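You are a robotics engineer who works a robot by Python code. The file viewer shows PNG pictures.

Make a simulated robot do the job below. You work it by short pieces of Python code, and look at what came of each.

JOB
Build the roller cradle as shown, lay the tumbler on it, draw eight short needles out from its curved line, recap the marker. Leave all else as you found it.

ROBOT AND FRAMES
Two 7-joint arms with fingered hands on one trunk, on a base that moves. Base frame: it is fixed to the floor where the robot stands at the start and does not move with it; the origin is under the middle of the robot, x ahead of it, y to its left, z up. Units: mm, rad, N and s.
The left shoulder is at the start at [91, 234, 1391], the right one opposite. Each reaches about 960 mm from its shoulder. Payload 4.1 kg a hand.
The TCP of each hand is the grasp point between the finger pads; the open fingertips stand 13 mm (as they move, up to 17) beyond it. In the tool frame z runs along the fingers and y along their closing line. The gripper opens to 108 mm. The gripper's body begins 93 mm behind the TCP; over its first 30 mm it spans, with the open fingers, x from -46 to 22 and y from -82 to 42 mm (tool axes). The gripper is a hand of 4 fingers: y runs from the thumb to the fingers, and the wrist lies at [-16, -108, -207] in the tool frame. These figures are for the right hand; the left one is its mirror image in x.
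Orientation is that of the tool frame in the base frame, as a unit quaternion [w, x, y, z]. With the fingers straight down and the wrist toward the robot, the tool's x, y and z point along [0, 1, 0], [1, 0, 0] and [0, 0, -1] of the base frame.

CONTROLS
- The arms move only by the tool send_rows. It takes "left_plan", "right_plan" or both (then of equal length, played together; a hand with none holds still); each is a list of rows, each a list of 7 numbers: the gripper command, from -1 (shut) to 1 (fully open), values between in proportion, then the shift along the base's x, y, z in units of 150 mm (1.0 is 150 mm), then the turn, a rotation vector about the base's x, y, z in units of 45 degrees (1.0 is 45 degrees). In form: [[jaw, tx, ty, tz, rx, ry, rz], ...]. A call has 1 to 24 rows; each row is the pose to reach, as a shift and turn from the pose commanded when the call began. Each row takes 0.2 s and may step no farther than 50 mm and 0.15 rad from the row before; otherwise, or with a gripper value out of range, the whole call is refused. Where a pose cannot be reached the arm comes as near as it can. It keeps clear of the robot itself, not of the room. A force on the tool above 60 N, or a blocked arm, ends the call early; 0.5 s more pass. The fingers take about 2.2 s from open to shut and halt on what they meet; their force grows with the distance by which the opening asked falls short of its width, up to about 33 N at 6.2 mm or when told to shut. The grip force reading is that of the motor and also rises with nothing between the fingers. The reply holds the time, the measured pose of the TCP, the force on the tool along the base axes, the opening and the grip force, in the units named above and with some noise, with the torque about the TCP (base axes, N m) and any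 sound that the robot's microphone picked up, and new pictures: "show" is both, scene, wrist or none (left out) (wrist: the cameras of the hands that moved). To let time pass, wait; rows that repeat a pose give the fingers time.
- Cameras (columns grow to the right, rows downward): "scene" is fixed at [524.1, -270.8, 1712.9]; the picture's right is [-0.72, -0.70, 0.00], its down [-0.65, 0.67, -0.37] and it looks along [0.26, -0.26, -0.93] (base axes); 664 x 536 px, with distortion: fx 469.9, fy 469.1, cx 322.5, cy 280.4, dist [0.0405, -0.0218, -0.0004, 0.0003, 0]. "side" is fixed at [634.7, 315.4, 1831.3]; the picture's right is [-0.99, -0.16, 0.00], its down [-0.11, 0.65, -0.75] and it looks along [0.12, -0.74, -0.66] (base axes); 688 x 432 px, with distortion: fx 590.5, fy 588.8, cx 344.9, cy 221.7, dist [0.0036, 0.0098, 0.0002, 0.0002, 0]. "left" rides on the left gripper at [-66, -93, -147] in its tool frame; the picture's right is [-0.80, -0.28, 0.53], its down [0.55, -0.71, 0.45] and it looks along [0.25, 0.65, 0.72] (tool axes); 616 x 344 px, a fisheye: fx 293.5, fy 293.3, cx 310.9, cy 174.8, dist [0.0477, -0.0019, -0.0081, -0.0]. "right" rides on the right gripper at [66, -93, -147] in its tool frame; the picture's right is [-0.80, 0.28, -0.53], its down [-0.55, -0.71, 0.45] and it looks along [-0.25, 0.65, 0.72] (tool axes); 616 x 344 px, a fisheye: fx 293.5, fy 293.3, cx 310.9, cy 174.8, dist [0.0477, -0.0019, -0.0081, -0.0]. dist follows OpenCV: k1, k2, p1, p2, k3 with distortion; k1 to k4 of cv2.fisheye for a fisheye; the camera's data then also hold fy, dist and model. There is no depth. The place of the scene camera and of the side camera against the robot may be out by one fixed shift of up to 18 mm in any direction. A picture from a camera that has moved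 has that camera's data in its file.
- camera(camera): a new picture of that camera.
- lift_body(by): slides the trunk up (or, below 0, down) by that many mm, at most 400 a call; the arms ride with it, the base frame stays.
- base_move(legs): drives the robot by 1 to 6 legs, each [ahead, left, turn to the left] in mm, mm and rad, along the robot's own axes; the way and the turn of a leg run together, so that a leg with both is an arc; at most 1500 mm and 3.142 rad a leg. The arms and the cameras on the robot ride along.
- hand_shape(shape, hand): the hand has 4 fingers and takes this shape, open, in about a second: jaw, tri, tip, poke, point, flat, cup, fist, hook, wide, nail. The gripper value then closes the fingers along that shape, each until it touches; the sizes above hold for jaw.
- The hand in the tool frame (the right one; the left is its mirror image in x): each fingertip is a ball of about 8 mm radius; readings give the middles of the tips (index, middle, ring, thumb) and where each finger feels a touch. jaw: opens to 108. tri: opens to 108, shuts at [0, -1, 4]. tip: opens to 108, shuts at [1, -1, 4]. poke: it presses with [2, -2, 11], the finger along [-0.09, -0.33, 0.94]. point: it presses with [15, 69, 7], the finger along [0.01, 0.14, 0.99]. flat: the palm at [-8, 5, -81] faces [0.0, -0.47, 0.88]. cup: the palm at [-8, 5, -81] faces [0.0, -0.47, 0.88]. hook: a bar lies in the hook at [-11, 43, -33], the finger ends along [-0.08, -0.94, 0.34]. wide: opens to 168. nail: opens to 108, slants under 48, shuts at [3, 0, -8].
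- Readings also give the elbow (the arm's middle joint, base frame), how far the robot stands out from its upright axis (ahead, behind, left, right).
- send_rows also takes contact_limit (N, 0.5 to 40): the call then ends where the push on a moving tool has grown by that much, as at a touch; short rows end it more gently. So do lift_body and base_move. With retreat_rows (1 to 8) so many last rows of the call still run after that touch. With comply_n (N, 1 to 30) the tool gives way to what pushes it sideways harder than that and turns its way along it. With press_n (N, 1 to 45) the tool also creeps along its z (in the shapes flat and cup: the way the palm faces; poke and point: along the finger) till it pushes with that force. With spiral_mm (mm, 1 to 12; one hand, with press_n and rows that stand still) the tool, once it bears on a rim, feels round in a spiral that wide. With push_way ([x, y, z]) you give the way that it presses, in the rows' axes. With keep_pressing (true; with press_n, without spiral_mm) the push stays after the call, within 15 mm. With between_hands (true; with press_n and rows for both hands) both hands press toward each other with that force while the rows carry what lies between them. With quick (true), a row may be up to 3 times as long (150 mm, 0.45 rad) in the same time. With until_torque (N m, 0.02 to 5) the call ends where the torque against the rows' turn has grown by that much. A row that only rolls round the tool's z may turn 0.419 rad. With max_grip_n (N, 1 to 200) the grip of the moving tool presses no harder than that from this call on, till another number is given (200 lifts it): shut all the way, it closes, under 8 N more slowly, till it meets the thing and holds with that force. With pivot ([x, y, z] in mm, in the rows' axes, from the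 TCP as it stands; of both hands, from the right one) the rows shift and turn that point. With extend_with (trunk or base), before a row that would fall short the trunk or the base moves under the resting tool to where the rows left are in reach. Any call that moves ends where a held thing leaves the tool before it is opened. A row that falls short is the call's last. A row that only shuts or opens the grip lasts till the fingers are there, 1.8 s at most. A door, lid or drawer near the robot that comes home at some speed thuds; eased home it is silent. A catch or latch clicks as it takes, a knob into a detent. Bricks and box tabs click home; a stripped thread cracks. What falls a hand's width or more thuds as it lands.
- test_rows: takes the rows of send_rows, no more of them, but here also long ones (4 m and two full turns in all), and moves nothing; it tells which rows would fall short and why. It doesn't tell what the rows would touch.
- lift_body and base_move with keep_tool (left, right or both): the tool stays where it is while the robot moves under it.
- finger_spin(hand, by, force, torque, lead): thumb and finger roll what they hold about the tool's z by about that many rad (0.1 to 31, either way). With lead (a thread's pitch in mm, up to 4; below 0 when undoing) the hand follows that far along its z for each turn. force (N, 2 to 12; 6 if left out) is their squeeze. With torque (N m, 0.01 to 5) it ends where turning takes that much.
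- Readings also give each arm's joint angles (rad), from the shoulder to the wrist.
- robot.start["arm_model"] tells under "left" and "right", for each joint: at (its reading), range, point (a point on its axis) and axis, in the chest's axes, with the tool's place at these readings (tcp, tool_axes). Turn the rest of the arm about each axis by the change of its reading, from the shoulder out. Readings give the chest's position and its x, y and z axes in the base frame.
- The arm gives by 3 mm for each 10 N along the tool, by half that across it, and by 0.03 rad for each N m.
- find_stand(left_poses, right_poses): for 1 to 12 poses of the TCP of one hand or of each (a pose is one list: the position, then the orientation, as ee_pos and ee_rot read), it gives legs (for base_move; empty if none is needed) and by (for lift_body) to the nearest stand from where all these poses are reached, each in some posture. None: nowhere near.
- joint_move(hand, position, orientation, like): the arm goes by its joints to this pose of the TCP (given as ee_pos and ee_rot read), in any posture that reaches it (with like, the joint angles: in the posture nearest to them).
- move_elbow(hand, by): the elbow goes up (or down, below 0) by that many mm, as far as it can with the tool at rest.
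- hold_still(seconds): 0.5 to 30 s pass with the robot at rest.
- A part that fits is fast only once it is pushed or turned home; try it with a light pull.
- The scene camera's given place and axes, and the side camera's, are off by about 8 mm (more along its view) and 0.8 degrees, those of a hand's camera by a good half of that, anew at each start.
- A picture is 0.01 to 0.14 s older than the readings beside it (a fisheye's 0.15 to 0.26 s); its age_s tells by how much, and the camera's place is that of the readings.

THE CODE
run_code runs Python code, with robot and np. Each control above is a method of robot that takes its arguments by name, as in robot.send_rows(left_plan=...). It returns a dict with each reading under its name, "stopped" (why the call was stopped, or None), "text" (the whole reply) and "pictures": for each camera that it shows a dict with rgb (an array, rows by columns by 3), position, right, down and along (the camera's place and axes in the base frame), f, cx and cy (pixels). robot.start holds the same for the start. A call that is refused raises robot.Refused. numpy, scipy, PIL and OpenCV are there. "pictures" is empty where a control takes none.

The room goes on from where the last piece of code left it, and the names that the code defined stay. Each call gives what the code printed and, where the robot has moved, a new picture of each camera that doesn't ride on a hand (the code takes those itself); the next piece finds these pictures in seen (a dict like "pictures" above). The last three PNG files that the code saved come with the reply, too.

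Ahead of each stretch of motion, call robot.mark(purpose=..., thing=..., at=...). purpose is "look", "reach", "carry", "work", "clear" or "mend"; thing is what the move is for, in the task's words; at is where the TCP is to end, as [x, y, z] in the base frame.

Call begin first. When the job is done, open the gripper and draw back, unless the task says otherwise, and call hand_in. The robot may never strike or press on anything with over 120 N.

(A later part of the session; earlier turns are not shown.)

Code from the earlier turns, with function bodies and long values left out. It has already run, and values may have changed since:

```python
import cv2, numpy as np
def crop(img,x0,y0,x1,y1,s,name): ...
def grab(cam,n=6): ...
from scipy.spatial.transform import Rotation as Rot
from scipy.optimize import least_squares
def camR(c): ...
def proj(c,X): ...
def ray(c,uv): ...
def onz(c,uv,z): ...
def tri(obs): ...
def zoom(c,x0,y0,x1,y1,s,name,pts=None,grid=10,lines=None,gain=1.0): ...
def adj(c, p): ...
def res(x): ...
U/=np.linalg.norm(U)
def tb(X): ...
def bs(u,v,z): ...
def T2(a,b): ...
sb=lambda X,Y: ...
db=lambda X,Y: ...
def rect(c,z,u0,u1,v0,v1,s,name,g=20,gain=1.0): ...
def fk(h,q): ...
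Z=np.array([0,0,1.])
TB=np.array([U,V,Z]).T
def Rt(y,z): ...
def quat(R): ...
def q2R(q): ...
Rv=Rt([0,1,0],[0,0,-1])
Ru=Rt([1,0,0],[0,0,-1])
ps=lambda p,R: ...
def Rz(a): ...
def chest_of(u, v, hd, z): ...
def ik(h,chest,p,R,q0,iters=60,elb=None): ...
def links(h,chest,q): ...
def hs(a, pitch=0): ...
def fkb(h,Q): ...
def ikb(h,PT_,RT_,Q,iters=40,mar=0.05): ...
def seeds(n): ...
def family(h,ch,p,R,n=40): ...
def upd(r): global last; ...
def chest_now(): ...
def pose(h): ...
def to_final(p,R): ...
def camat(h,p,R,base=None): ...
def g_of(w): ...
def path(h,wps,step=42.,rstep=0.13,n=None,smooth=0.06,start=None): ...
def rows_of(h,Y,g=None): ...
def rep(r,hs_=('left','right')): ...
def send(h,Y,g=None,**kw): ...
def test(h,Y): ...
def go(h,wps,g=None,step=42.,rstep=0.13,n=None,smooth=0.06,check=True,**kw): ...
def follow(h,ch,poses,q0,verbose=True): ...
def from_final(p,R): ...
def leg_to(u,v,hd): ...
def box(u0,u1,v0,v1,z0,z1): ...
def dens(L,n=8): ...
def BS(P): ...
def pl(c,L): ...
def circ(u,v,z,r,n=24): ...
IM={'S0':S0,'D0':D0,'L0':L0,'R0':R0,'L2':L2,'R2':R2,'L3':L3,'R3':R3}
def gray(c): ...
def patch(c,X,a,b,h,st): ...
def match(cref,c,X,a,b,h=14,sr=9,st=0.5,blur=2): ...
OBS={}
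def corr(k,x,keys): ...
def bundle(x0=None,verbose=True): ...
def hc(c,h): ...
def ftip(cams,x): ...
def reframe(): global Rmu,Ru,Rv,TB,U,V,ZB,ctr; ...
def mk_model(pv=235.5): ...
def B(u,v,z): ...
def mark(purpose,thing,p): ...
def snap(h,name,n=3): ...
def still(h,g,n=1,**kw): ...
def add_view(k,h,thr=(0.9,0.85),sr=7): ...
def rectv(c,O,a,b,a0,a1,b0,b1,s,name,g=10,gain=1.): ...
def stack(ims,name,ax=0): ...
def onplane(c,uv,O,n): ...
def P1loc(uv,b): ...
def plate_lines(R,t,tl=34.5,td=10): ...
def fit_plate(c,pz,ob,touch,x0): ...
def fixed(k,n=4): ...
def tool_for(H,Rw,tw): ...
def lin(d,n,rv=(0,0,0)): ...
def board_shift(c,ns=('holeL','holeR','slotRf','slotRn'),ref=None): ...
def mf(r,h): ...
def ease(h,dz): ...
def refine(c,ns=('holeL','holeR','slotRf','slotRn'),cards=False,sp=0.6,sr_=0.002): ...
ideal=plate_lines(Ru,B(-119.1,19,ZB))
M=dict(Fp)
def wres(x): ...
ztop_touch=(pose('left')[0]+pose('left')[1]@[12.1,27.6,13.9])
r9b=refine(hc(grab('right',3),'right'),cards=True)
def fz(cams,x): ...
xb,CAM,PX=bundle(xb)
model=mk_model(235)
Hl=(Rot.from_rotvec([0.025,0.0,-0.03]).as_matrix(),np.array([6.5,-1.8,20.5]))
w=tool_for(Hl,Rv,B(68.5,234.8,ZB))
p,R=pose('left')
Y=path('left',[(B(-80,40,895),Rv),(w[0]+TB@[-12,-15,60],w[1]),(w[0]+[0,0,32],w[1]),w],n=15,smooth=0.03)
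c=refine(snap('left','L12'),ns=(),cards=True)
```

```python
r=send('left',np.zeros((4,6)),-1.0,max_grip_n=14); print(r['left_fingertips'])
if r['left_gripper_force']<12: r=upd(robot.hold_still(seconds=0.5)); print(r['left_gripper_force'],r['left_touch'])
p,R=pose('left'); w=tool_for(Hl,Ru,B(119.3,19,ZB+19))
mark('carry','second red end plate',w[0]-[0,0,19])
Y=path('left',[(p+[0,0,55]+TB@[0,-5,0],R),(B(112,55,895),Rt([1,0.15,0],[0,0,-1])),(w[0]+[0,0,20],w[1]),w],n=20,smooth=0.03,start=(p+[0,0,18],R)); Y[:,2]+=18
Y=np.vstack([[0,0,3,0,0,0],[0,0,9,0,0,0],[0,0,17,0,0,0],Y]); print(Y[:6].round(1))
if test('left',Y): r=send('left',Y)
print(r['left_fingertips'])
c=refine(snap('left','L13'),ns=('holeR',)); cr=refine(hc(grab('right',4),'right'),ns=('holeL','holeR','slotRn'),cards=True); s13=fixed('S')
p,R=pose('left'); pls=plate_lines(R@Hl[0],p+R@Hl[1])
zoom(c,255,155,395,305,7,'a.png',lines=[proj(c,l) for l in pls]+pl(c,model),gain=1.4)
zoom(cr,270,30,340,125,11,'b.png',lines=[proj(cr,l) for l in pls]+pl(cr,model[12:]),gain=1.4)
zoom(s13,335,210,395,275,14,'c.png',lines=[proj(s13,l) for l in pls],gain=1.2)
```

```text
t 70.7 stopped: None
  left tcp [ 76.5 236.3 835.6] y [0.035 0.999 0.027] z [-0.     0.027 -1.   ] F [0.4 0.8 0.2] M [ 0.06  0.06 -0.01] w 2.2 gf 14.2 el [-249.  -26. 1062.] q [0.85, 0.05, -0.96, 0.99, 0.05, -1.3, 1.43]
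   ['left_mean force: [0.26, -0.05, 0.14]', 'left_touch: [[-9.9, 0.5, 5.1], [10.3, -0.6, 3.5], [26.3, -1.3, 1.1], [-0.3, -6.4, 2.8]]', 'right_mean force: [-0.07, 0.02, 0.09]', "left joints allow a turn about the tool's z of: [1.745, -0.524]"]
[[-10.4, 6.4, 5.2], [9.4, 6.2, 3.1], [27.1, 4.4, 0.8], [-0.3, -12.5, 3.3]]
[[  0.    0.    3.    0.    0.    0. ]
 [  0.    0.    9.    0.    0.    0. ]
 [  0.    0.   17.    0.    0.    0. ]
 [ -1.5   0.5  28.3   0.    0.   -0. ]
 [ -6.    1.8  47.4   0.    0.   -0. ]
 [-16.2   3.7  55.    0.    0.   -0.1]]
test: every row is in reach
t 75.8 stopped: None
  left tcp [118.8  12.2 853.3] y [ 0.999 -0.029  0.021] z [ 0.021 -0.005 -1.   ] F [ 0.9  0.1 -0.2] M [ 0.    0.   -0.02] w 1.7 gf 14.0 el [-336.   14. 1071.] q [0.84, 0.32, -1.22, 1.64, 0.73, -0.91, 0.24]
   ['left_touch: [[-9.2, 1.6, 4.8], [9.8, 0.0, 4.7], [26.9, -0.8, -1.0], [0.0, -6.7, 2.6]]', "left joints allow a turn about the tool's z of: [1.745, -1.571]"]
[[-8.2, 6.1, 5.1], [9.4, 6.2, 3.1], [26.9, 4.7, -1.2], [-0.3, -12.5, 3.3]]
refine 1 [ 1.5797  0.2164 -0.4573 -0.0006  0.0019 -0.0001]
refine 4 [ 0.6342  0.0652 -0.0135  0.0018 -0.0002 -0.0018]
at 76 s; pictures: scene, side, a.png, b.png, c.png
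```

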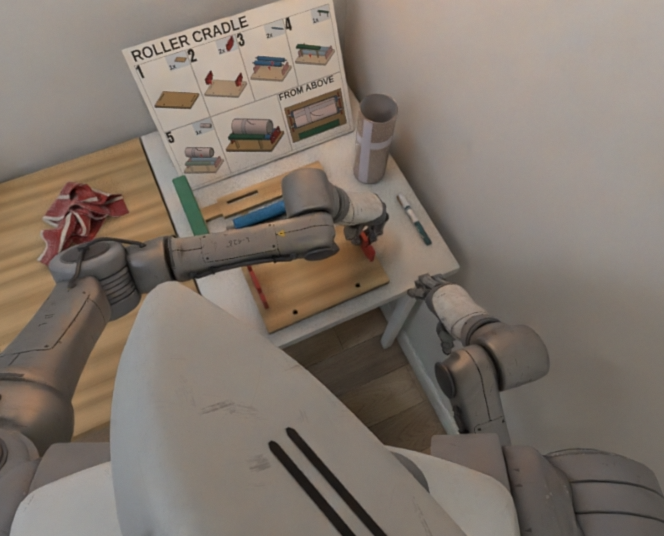

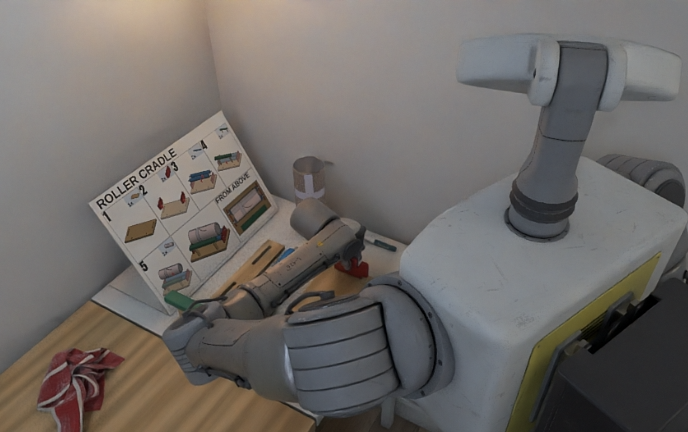

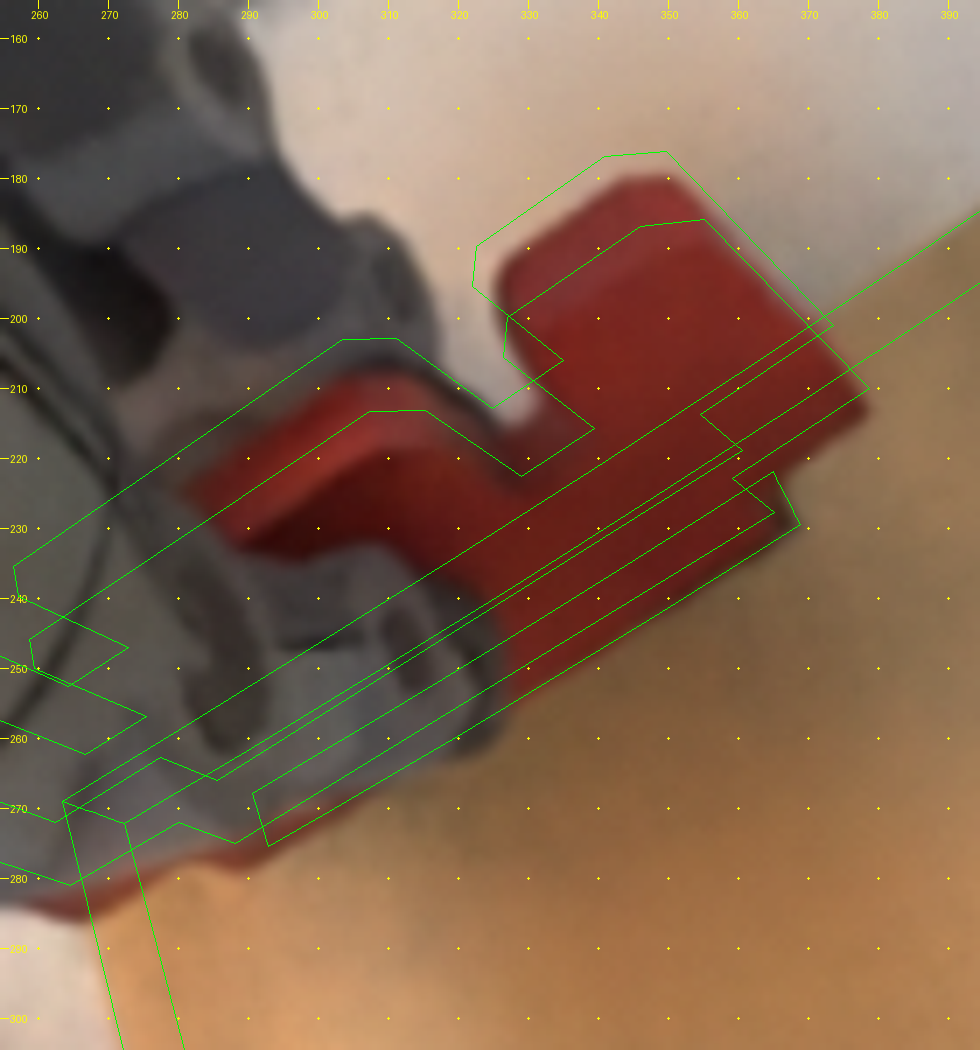

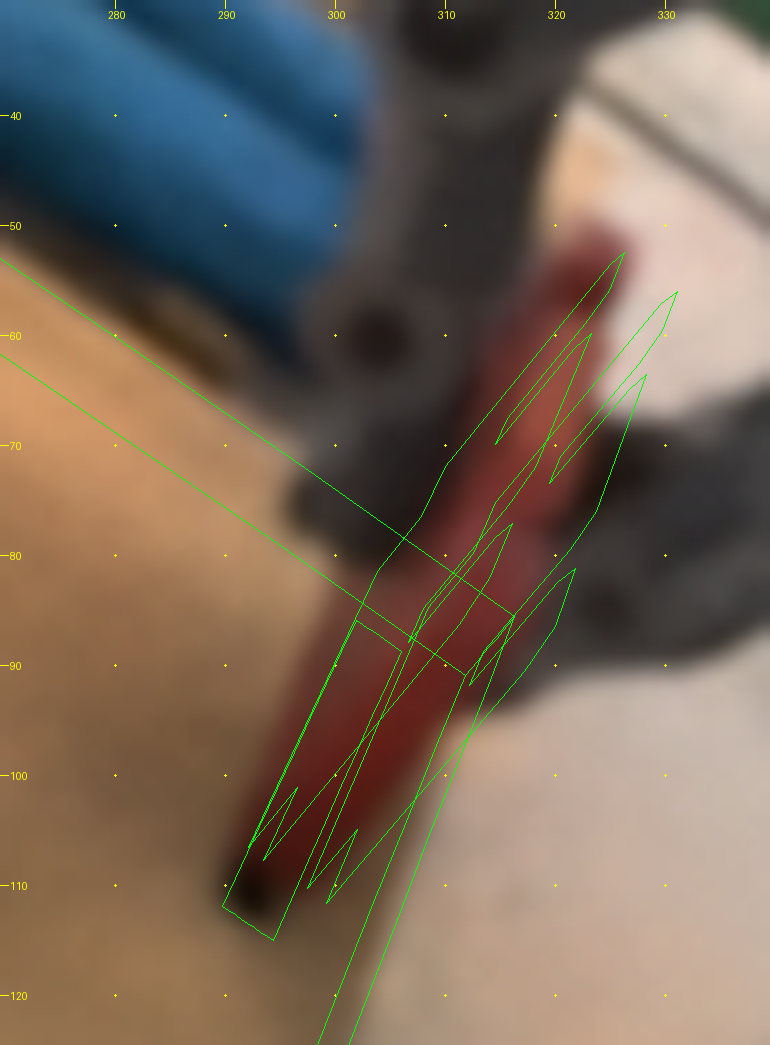

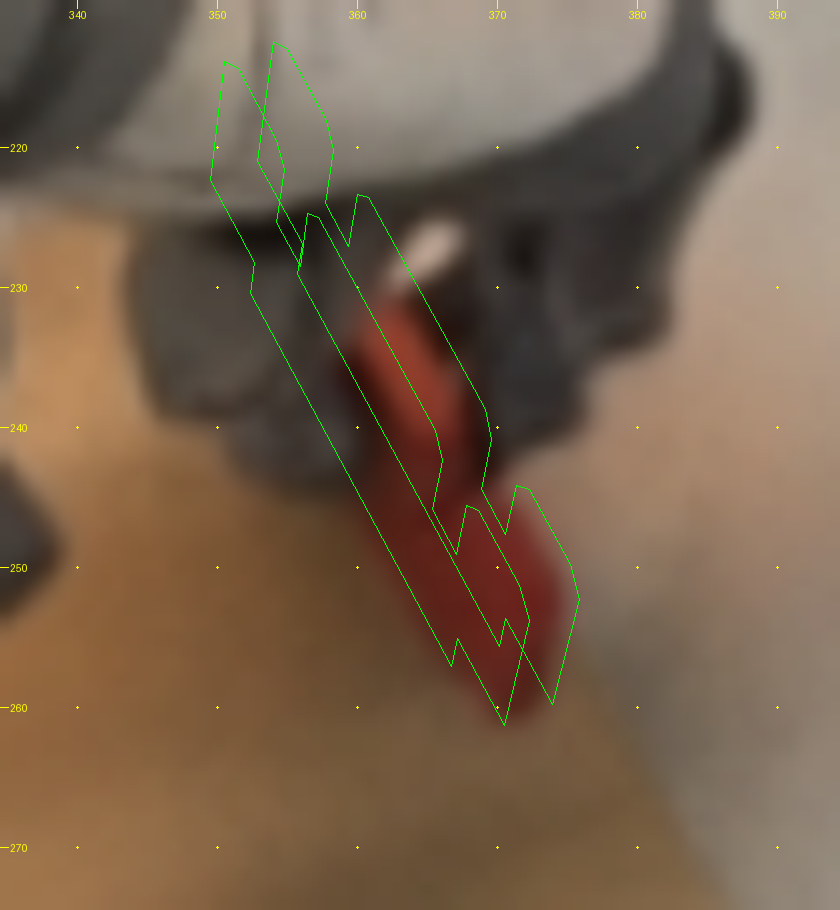

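```python
from scipy.spatial import ConvexHull
def hull_d(c,X,pts):
    h=ConvexHull(proj(c,X)); return (np.array(pts)@h.equations[:,:2].T+h.equations[:,2]).max(1)
M.update(tab1=[-35,-4,10],tab2=[35,-4,10],e1=[46,-4,-40],e2=[46,4,-40])
p13,R13=pose('left'); c13=c; r13=cr
ob=[(c13,'F1',(379,212.7),.5),(c13,'F2',(325.6,193),.6),(c13,'F3',(351,179.5),.5),(c13,'F4',(343,180),.8),(c13,'n1',(329,226),1),(c13,'sh2',(265,286.5),.7),(c13,'tab2',(289.5,279.5),1),(c13,'tab1',(366.5,231),1),(r13,'e1',(323.5,48.7),.7),(r13,'e2',(327.5,51.5),.7)]
touch=np.array([[-9.5,1.0,4.9],[10,-0.3,4.1],[26.6,-1.05,0],[-.1,-6.55,2.7]])
def wres(x):
    Rh=Rot.from_rotvec(x[3:6]).as_matrix(); Rw=R13@Rh; t=p13+R13@x[:3]; r=[]
    for c_,k,uv,s_ in ob: r+=list((proj(c_,Rw@np.array(M[k])+t)[0]-uv)/s_)
    X=np.vstack(plate_lines(Rw,t))
    r+=list(hull_d(r13,X,[(299.6,84),(295.5,94),(291.5,103),(308,97),(302,104.5)])/0.6)
    r+=list(hull_d(s13,X,[(374.3,252),(371,260.8),(366.5,256.5),(361,247)])/0.6)
    T=(touch-x[:3])@Rh; r+=list((T[:,1]-[3.3,3.3,3.3,-3.3])/0.7)
    return np.array(r)
s=least_squares(wres,[6.5,-4,20.5,.04,0,-.05]); print(s.x.round(3),s.cost,np.sqrt(np.diag(np.linalg.inv(s.jac.T@s.jac))).round(3))
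H2=(Rot.from_rotvec(s.x[3:6]).as_matrix(),s.x[:3]); pls=plate_lines(R13@H2[0],p13+R13@H2[1]); print(tb(p13+R13@H2[1]),{n:tb(PX[n]).round(2) for n in('slotRf','slotRn')})
d13=fixed('D')
zoom(c13,255,155,395,305,6,'a.png',lines=[proj(c13,l) for l in pls],gain=1.4)
zoom(r13,270,30,340,125,9,'b.png',lines=[proj(r13,l) for l in pls],gain=1.4)
zoom(d13,325,240,385,290,14,'c.png',lines=[proj(d13,l) for l in pls],gain=1.4)
```

```text
[ 7.06  -4.699 20.264  0.001  0.018 -0.059] 22.631017104565128 [0.238 0.226 0.407 0.009 0.005 0.005]
[114.78222768  19.31512421 832.913507  ] {'slotRf': array([118.53,  54.28, 814.56]), 'slotRn': array([119.56, -16.28, 814.52])}
at 76 s; pictures: a.png, b.png, c.png
```

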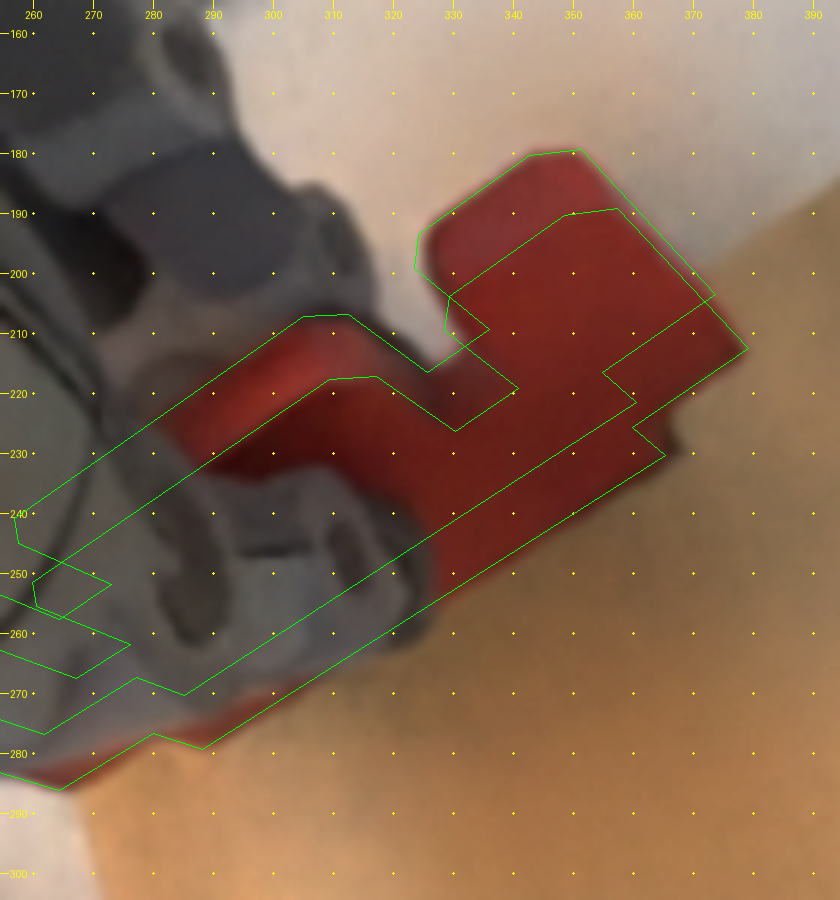

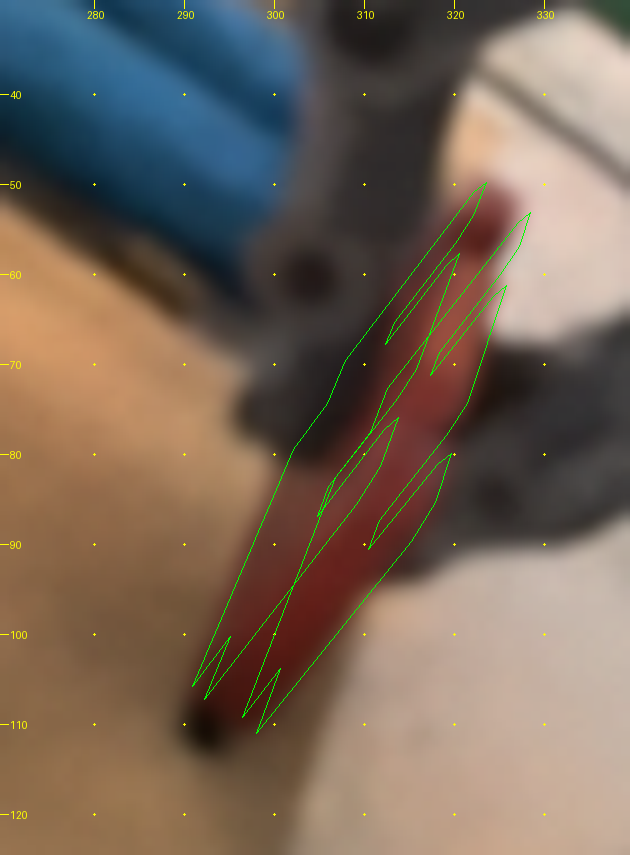

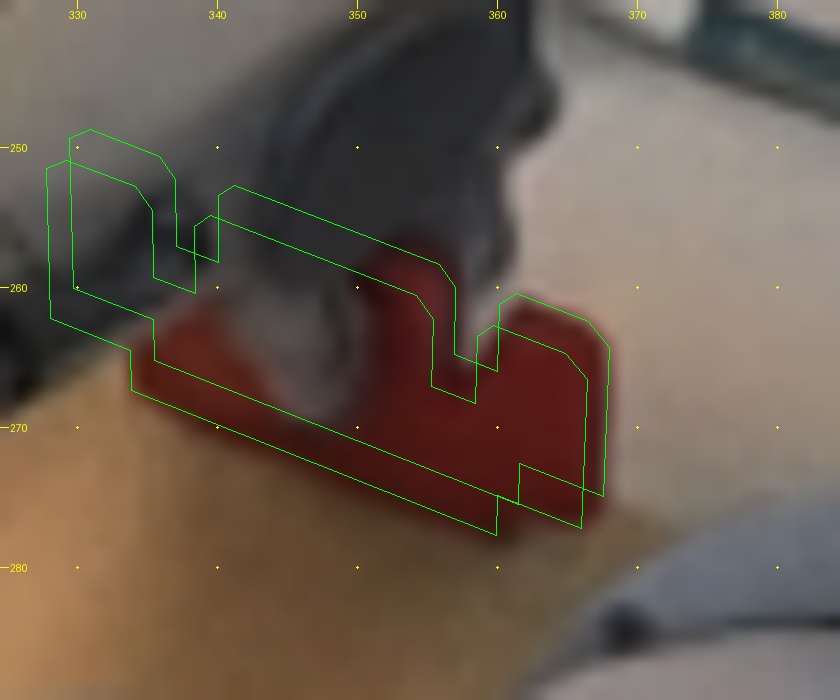

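```python
w=tool_for(H2,Ru,B(119.2,19,ZB+16))
r=go('left',[w],n=3,check=False)
p,R=pose('left'); e=tb(p+R@H2[1]); print('shoulder',e.round(2),(TB.T@R@H2[0]).round(3))
d=np.array([119.2,19,0])-e*[1,1,0]
Y=lin((0,0,-21),14); Y[:,:3]+=TB@d*0.8
r=send('left',Y,contact_limit=9)
p,R=pose('left'); print('shoulder',tb(p+R@H2[1]).round(2),ZB)
```

```text
t 76.9 stopped: None
  left tcp [123.5   9.9 851.7] y [ 0.998 -0.059  0.007] z [ 0.005 -0.021 -1.   ] F [-1.1 -0.6 -0.7] M [-0.02 -0.02  0.  ] w 1.6 gf 14.6 el [-325.   19. 1077.] q [0.86, 0.3, -1.23, 1.61, 0.8, -0.91, 0.2]
   ['left_touch: [[-8.5, 0.8, 4.6], [9.6, -0.1, 3.5], [26.8, -1.1, -1.2], [0.0, -7.2, 2.8]]', "left joints allow a turn about the tool's z of: [1.571, -1.571]"]
shoulder [119.31  16.8  831.26] [[ 0.     1.     0.005]
 [ 1.    -0.    -0.004]
 [-0.004  0.005 -1.   ]]
t 79.7 stopped: stopped in row 11 (left hand): the force on the tool changed by as much as was asked; the commanded pose now lies on the row's line, as far along as the tool got
  left tcp [123.9  11.6 840.9] y [ 0.998 -0.059  0.005] z [ 0.004 -0.016 -1.   ] F [-0.8 -1.7  2.1] M [0.03 0.02 0.03] w 2.5 gf 14.1 el [-326.   15. 1072.] q [0.85, 0.3, -1.24, 1.58, 0.79, -0.89, 0.18]
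   ['left_touch: [[-9.0, 2.4, 4.2], [9.6, 2.0, 3.2], [27.3, -0.7, -0.7], [-0.4, -6.9, 3.1]]', "left joints allow a turn about the tool's z of: [1.571, -1.571]", "stopped in row 11 (left hand): the force on the tool changed by as much as was asked; the commanded pose now lies on the row's line, as far along as the tool got"]
shoulder [119.73  18.58 820.51] 814.5254947559156
at 80 s; pictures: scene, side
```

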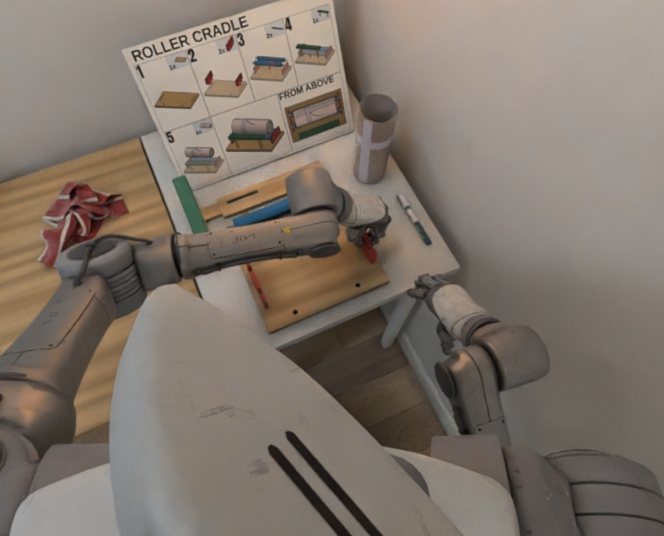

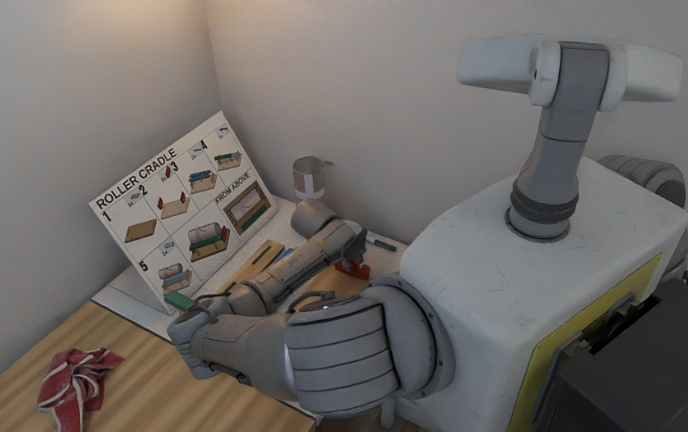

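```python
c=refine(hc(grab('left',4),'left'),ns=('holeR',)); cr=refine(hc(grab('right',4),'right'),ns=('holeL','holeR'),cards=True); d_=fixed('D')
p,R=pose('left'); pls=plate_lines(R@H2[0],p+R@H2[1])
zoom(c,255,155,395,305,6,'a.png',lines=[proj(c,l) for l in pls]+pl(c,model[18:24]),gain=1.4)
zoom(cr,270,40,340,130,9,'b.png',lines=[proj(cr,l) for l in pls]+pl(cr,model[24:]),gain=1.4)
zoom(d_,325,240,385,290,14,'c.png',lines=[proj(d_,l) for l in pls]+pl(d_,model[24:]),gain=1.4)
```

```text
refine 1 [ 2.4182  0.749  -0.6648 -0.0012  0.002   0.0002]
refine 3 [-0.1856 -0.0238 -0.0122 -0.0006  0.001   0.0015]
at 80 s; pictures: a.png, b.png, c.png
```

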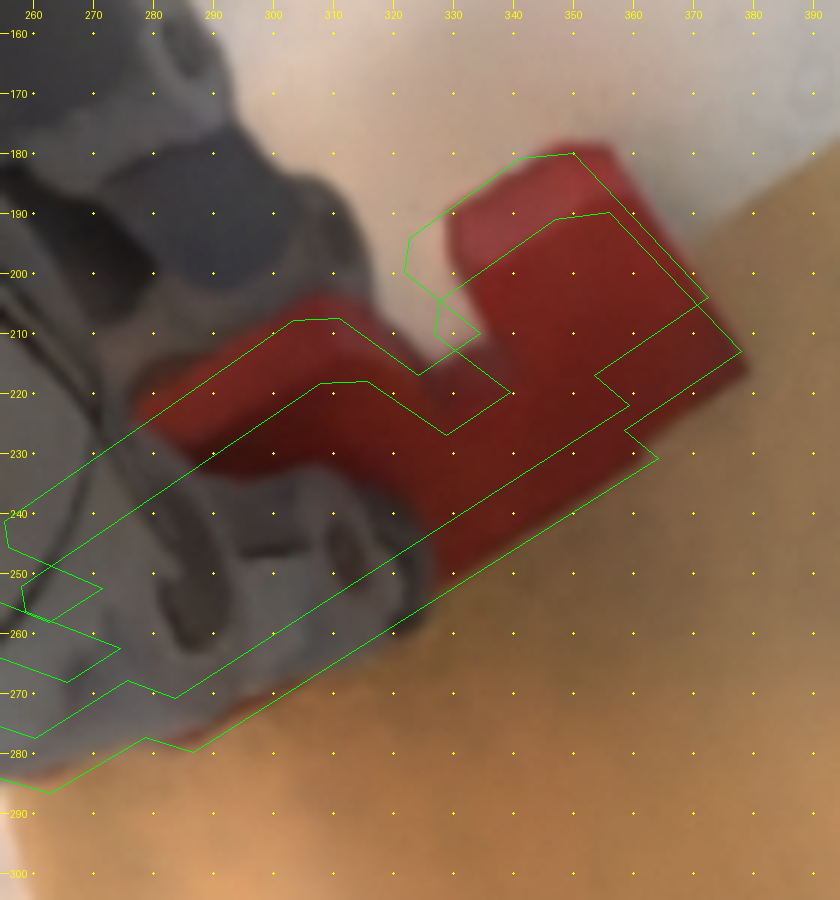

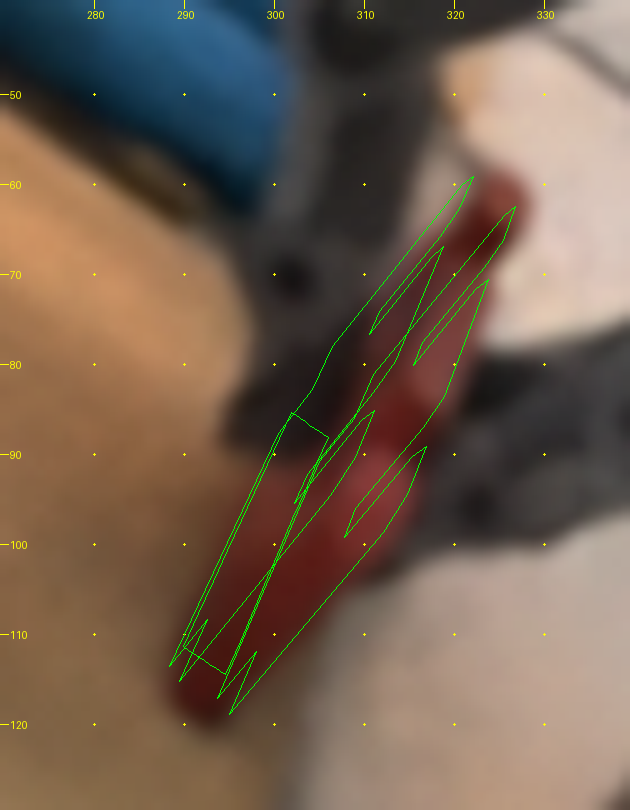

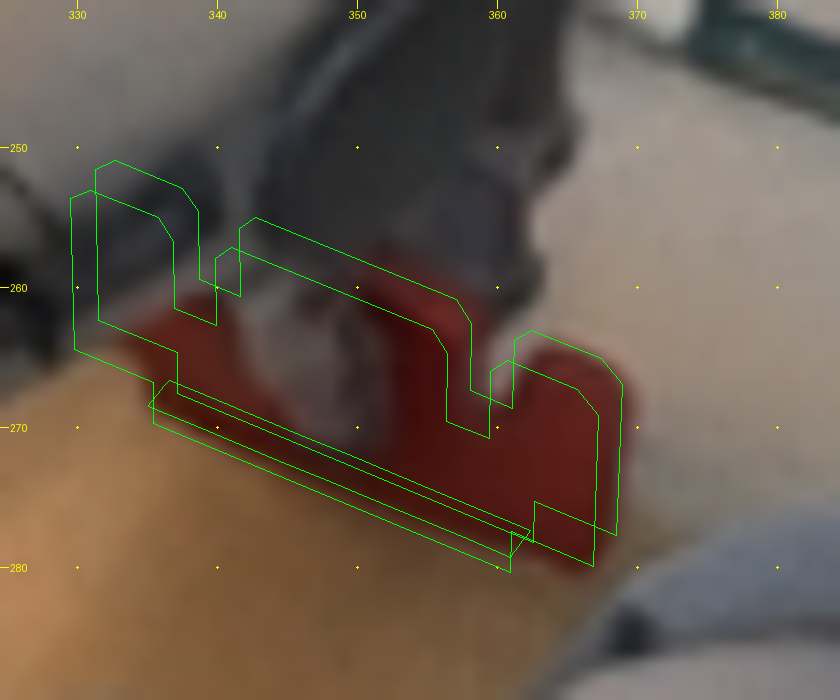

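```python
s_=fixed('S')
ob=[(c,'F1',(379.5,216.3),.5),(c,'F2',(328.8,189.5),.6),(c,'F3',(356.5,178.5),.5),(c,'F4',(347.5,177.8),.8),(c,'sh2',(259,285),1),(cr,'e1',(324.3,57.5),.7),(cr,'e2',(328.8,60.5),.7),(cr,'F1b',(292.5,121.8),.7),(cr,'F1',(287.8,118),.7),(d_,'F1',(366.3,280.8),.5),(d_,'F3',(370.2,267.5),.6)]
def wres(x):
    Rw=Rot.from_rotvec(TB@x[3:6]).as_matrix()@Ru; t=B(119.2+x[0],19+x[1],ZB+x[2]); r=[]
    for c_,k,uv,sg in ob: r+=list((proj(c_,Rw@np.array(M[k])+t)[0]-uv)/sg)
    return np.array(r)
s=least_squares(wres,np.zeros(6)); print(s.x.round(3),s.cost,np.sqrt(np.diag(np.linalg.inv(s.jac.T@s.jac))).round(3))
Rw=Rot.from_rotvec(TB@s.x[3:6]).as_matrix()@Ru; tw=B(119.2+s.x[0],19+s.x[1],ZB+s.x[2])
for a in(-35,35): print(tb(tw+Rw@[a,0,0]).round(1),tb(tw+Rw@[a,0,11]).round(1))
H3=(R.T@Rw,R.T@(tw-p)); print(Rot.from_matrix(H3[0]).as_rotvec().round(3),H3[1].round(2))
pls=plate_lines(Rw,tw,35,11)
zoom(c,235,155,395,305,6,'a.png',lines=[proj(c,l) for l in pls]+pl(c,model[24:30]),gain=1.4)
zoom(d_,325,240,385,290,14,'b.png',gain=1.8)
zoom(s_,335,210,395,275,14,'c.png',lines=[proj(s_,l) for l in pls],gain=1.2)
print(board_shift(s_,ns=('holeL','holeR')))
```

```text
[-0.004 -0.045  6.669  0.106  0.053  0.016] 9.339230578561148 [0.409 0.278 0.467 0.008 0.012 0.008]
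[119.7 -15.8 817.5] [119.1 -14.7 806.6]
[118.7  53.8 824.9] [118.2  54.9 814. ]
[ 0.06   0.12  -0.075] [ 7.39 -5.25 19.57]
{'holeL': [0.08, 0.22], 'holeR': [0.61, 0.12]}
at 80 s; pictures: a.png, b.png, c.png
```

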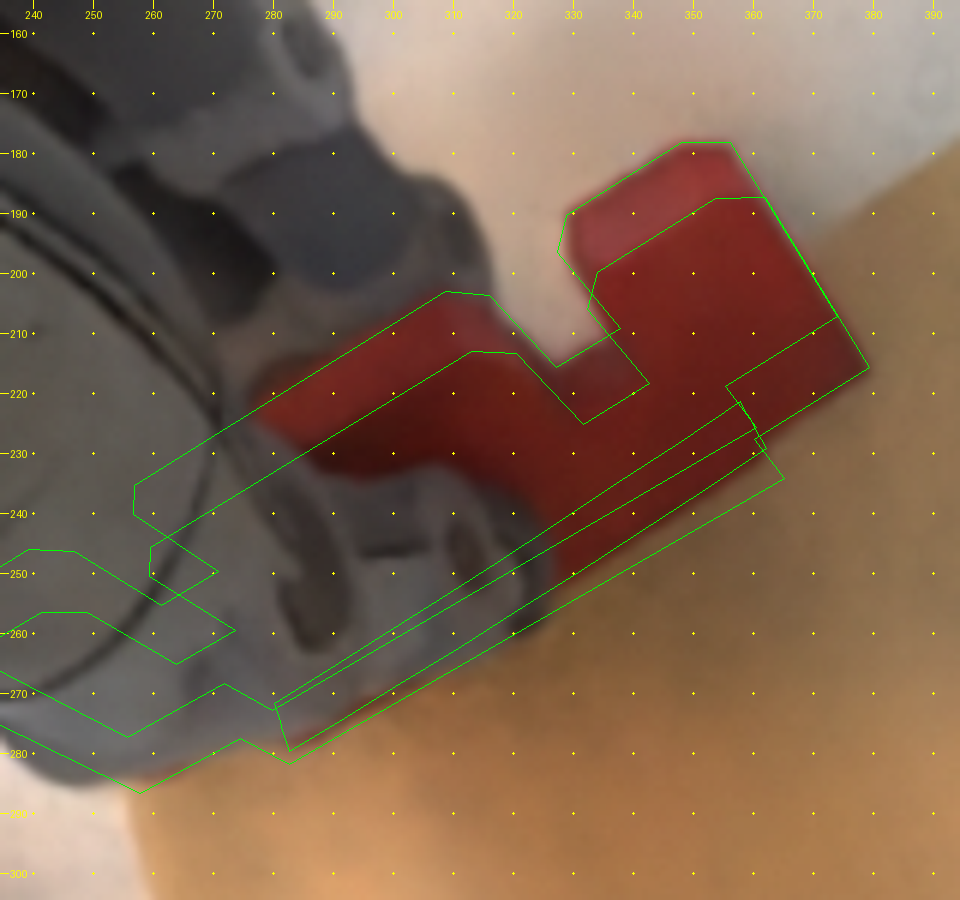

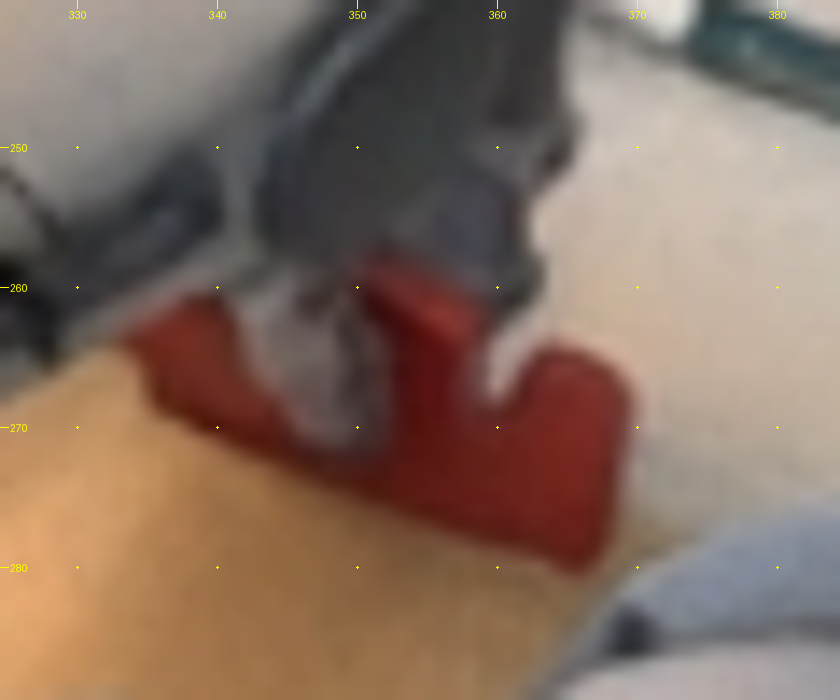

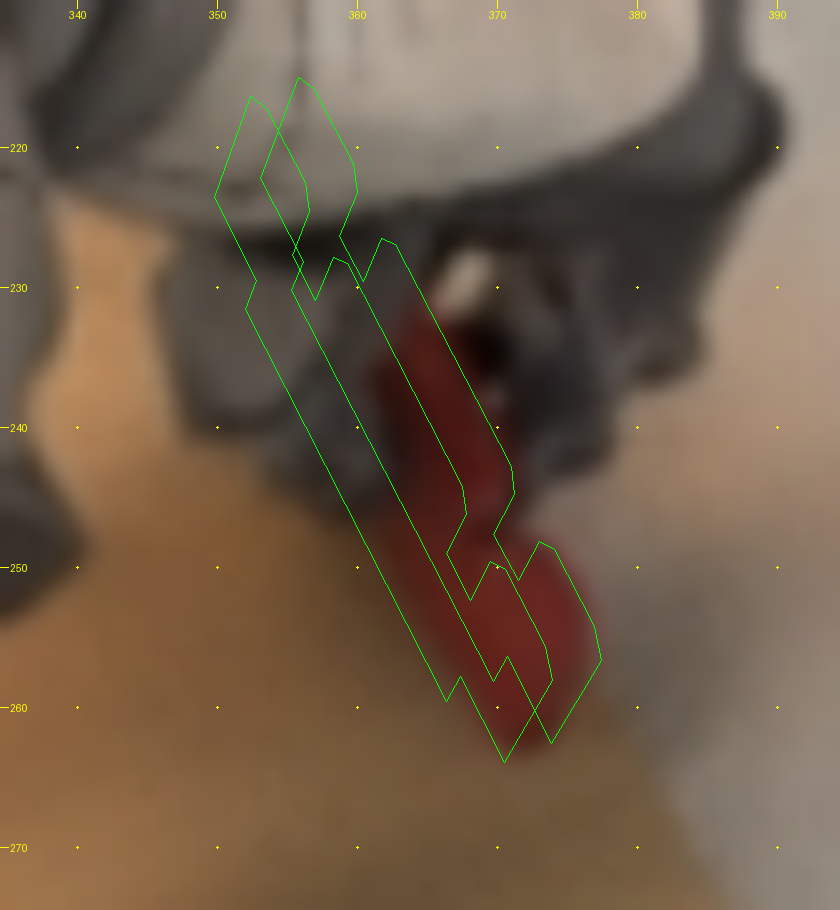

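```python
p,R=pose('left')
RA=Rot.from_rotvec(TB@[0.05,0.01,0]).as_matrix()@Ru
wA=tool_for(H3,RA,B(119.3,53.5,ZB+0.8)-RA@[35,0,11]); wB=tool_for(H3,Ru,B(119.3,18.8,ZB+8)); wC=tool_for(H3,Ru,B(119.3,19,ZB-4))
mark('carry','second red end plate',wC[0]+[0,0,4])
def rel(h,w): 
    p,R=pose(h); return np.r_[w[0]-p,Rot.from_matrix(w[1]@R.T).as_rotvec()]
a,b,c_=rel('left',wA),rel('left',wB),rel('left',wC)
Y=np.array([a*0.5,a,a,(a+b)/2,b]+[b+(c_-b)*t for t in np.linspace(0,1,8)[1:]])
r=send('left',Y,contact_limit=9)
p,R=pose('left'); print('shoulder',tb(p+R@H3[1]).round(2),ZB)
```

```text
t 82.7 stopped: stopped in row 12 (left hand): the force on the tool changed by as much as was asked; the commanded pose now lies on the row's line, as far along as the tool got
  left tcp [123.   14.9 836.6] y [ 0.996 -0.069  0.061] z [ 0.052 -0.123 -0.991] F [-0.1 -2.7  1.4] M [0.03 0.02 0.02] w 3.0 gf 14.1 el [-331.   19. 1074.] q [0.85, 0.32, -1.21, 1.55, 0.96, -0.81, 0.08]
   ['left_touch: [[-8.8, 1.8, 3.3], [9.3, 0.8, 3.7], [27.0, 0.2, -1.0], [-0.1, -6.9, 3.0]]', "left joints allow a turn about the tool's z of: [1.396, -1.571]", "stopped in row 12 (left hand): the force on the tool changed by as much as was asked; the commanded pose now lies on the row's line, as far along as the tool got"]
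shoulder [119.34  20.12 816.01] 814.5254947559156
at 83 s; pictures: scene, side
```

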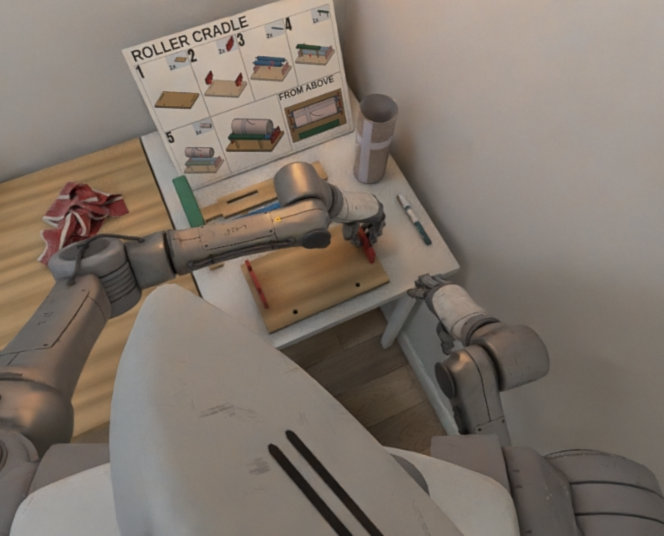

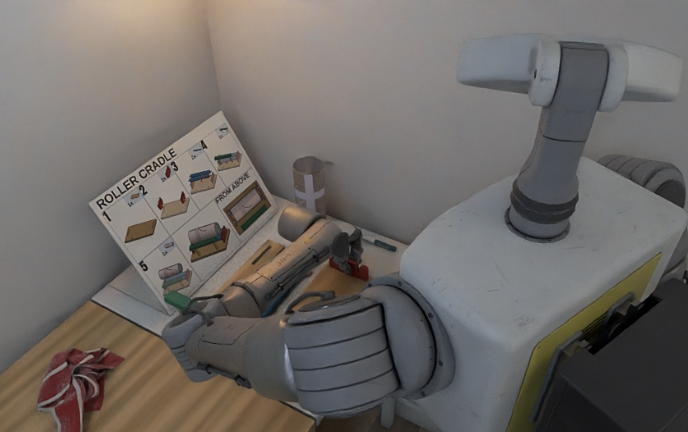

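```python
c=refine(hc(grab('left',4),'left'),ns=('holeR',)); cr=refine(hc(grab('right',4),'right'),ns=('holeL','holeR'),cards=True); d_=fixed('D')
ideal2=plate_lines(Ru,B(119.2,19,ZB),35,0.1)
zoom(c,235,155,395,305,6,'a.png',lines=[proj(c,l) for l in ideal2],gain=1.4)
zoom(cr,270,40,340,130,9,'b.png',lines=[proj(cr,l) for l in ideal2],gain=1.4)
zoom(d_,325,240,385,290,14,'c.png',lines=[proj(d_,l) for l in ideal2],gain=1.6)
```

```text
refine 1 [ 1.7899  0.0204 -0.3743 -0.0002  0.0017 -0.0002]
refine 4 [-0.1373  0.2149 -0.3673 -0.0013  0.001   0.0021]
at 83 s; pictures: a.png, b.png, c.png
```

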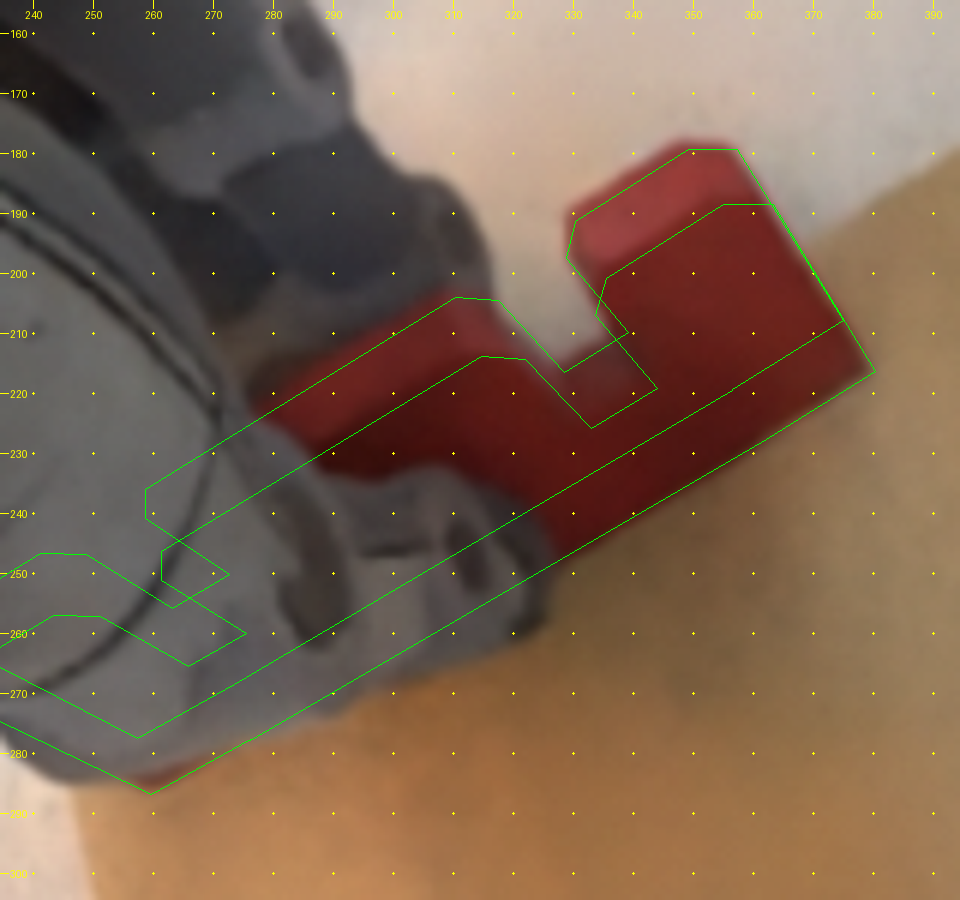

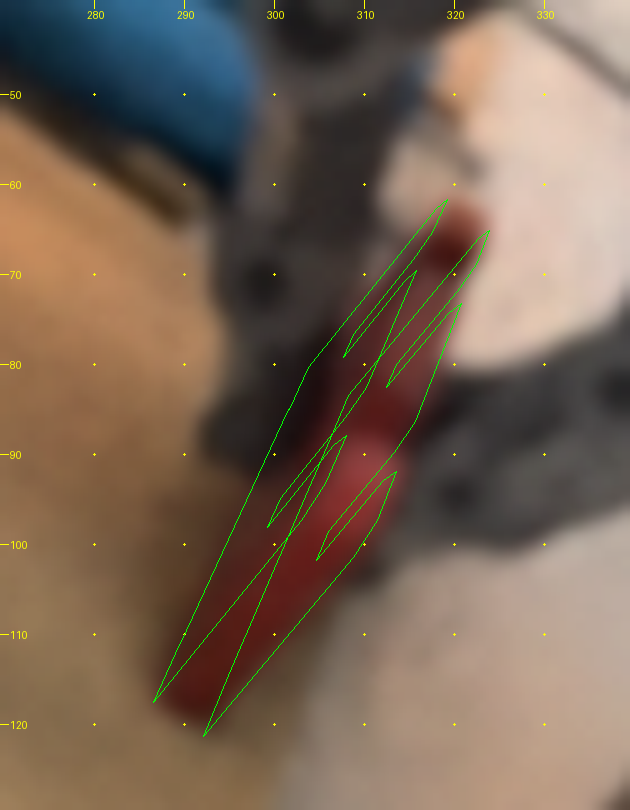

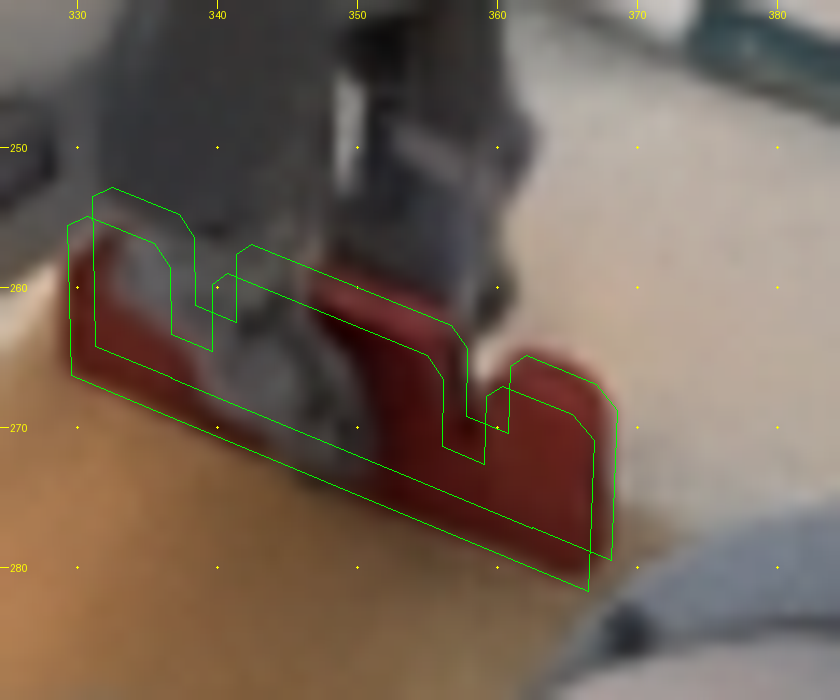

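```python
p,R=pose('left'); mark('clear','second red end plate',p+[0,0,45])
r=send('left',np.zeros((1,6)),g_of(45))
Rp_=Rt([0.5,0.866,0],[0,0,-1]); tip=np.array([9.7,29.7,4.3]); tgt=B(119.2,19,ZB+42+8+5)-Rp_@tip
mark('work','second red end plate',tgt-[0,0,7])
p,R=pose('left')
Y=path('left',[(p+[0,0,47],R),(tgt+[0,0,12],Rp_),(tgt,Rp_)],n=15,smooth=0.025); print(Y[:4].round(2))
if test('left',Y): r=send('left',Y)
p,R=pose('left'); tips=np.array(r['left_fingertips'])@R.T+p; print([tb(t).round(1) for t in tips])
cr=refine(hc(grab('right',4),'right'),ns=('holeL','holeR'),cards=True)
zoom(cr,270,30,350,130,8,'b.png',lines=[proj(cr,l) for l in ideal2],pts=proj(cr,tips),gain=1.4)
```

```text
t 84.3 stopped: None
  left tcp [122.6  15.2 836.8] y [ 0.996 -0.067  0.062] z [ 0.054 -0.119 -0.991] F [-1.2  0.2 -0.3] M [ 0.01 -0.02  0.03] w 44.6 gf 0.0 el [-331.   19. 1074.] q [0.85, 0.32, -1.21, 1.54, 0.96, -0.8, 0.08]
   ['left_mean force: [-0.76, 0.21, 0.37]', 'right_mean force: [-0.24, 0.08, 0.03]', "left joints allow a turn about the tool's z of: [1.396, -1.571]"]
[[-0.    0.   11.12  0.   -0.    0.  ]
 [-0.05  0.05 35.63  0.   -0.    0.  ]
 [-1.26  1.1  47.03  0.   -0.01  0.07]
 [-3.13  2.74 47.3   0.01 -0.02  0.16]]
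test: every row is in reach
t 87.8 stopped: None
  left tcp [112.3 -12.  872.9] y [ 0.504  0.864 -0.001] z [ 0.003 -0.003 -1.   ] F [-0.5 -0.1  0.4] M [0.   0.   0.03] w 44.6 gf 0.0 el [-287.  -90.  999.] q [0.61, 0.04, -1.14, 1.64, -0.04, -1.57, 1.22]
   ["left joints allow a turn about the tool's z of: [4.189, -0.524]"]
[array([134.2,  10.7, 869.3]), array([119.4,  18.7, 869.2]), array([104.3,  28.2, 872.9]), array([ 93.9, -36.6, 870. ])]
refine 2 [-0.0089  0.081  -0.3223  0.0002 -0.0007  0.0001]
at 88 s; pictures: scene, side, b.png
```

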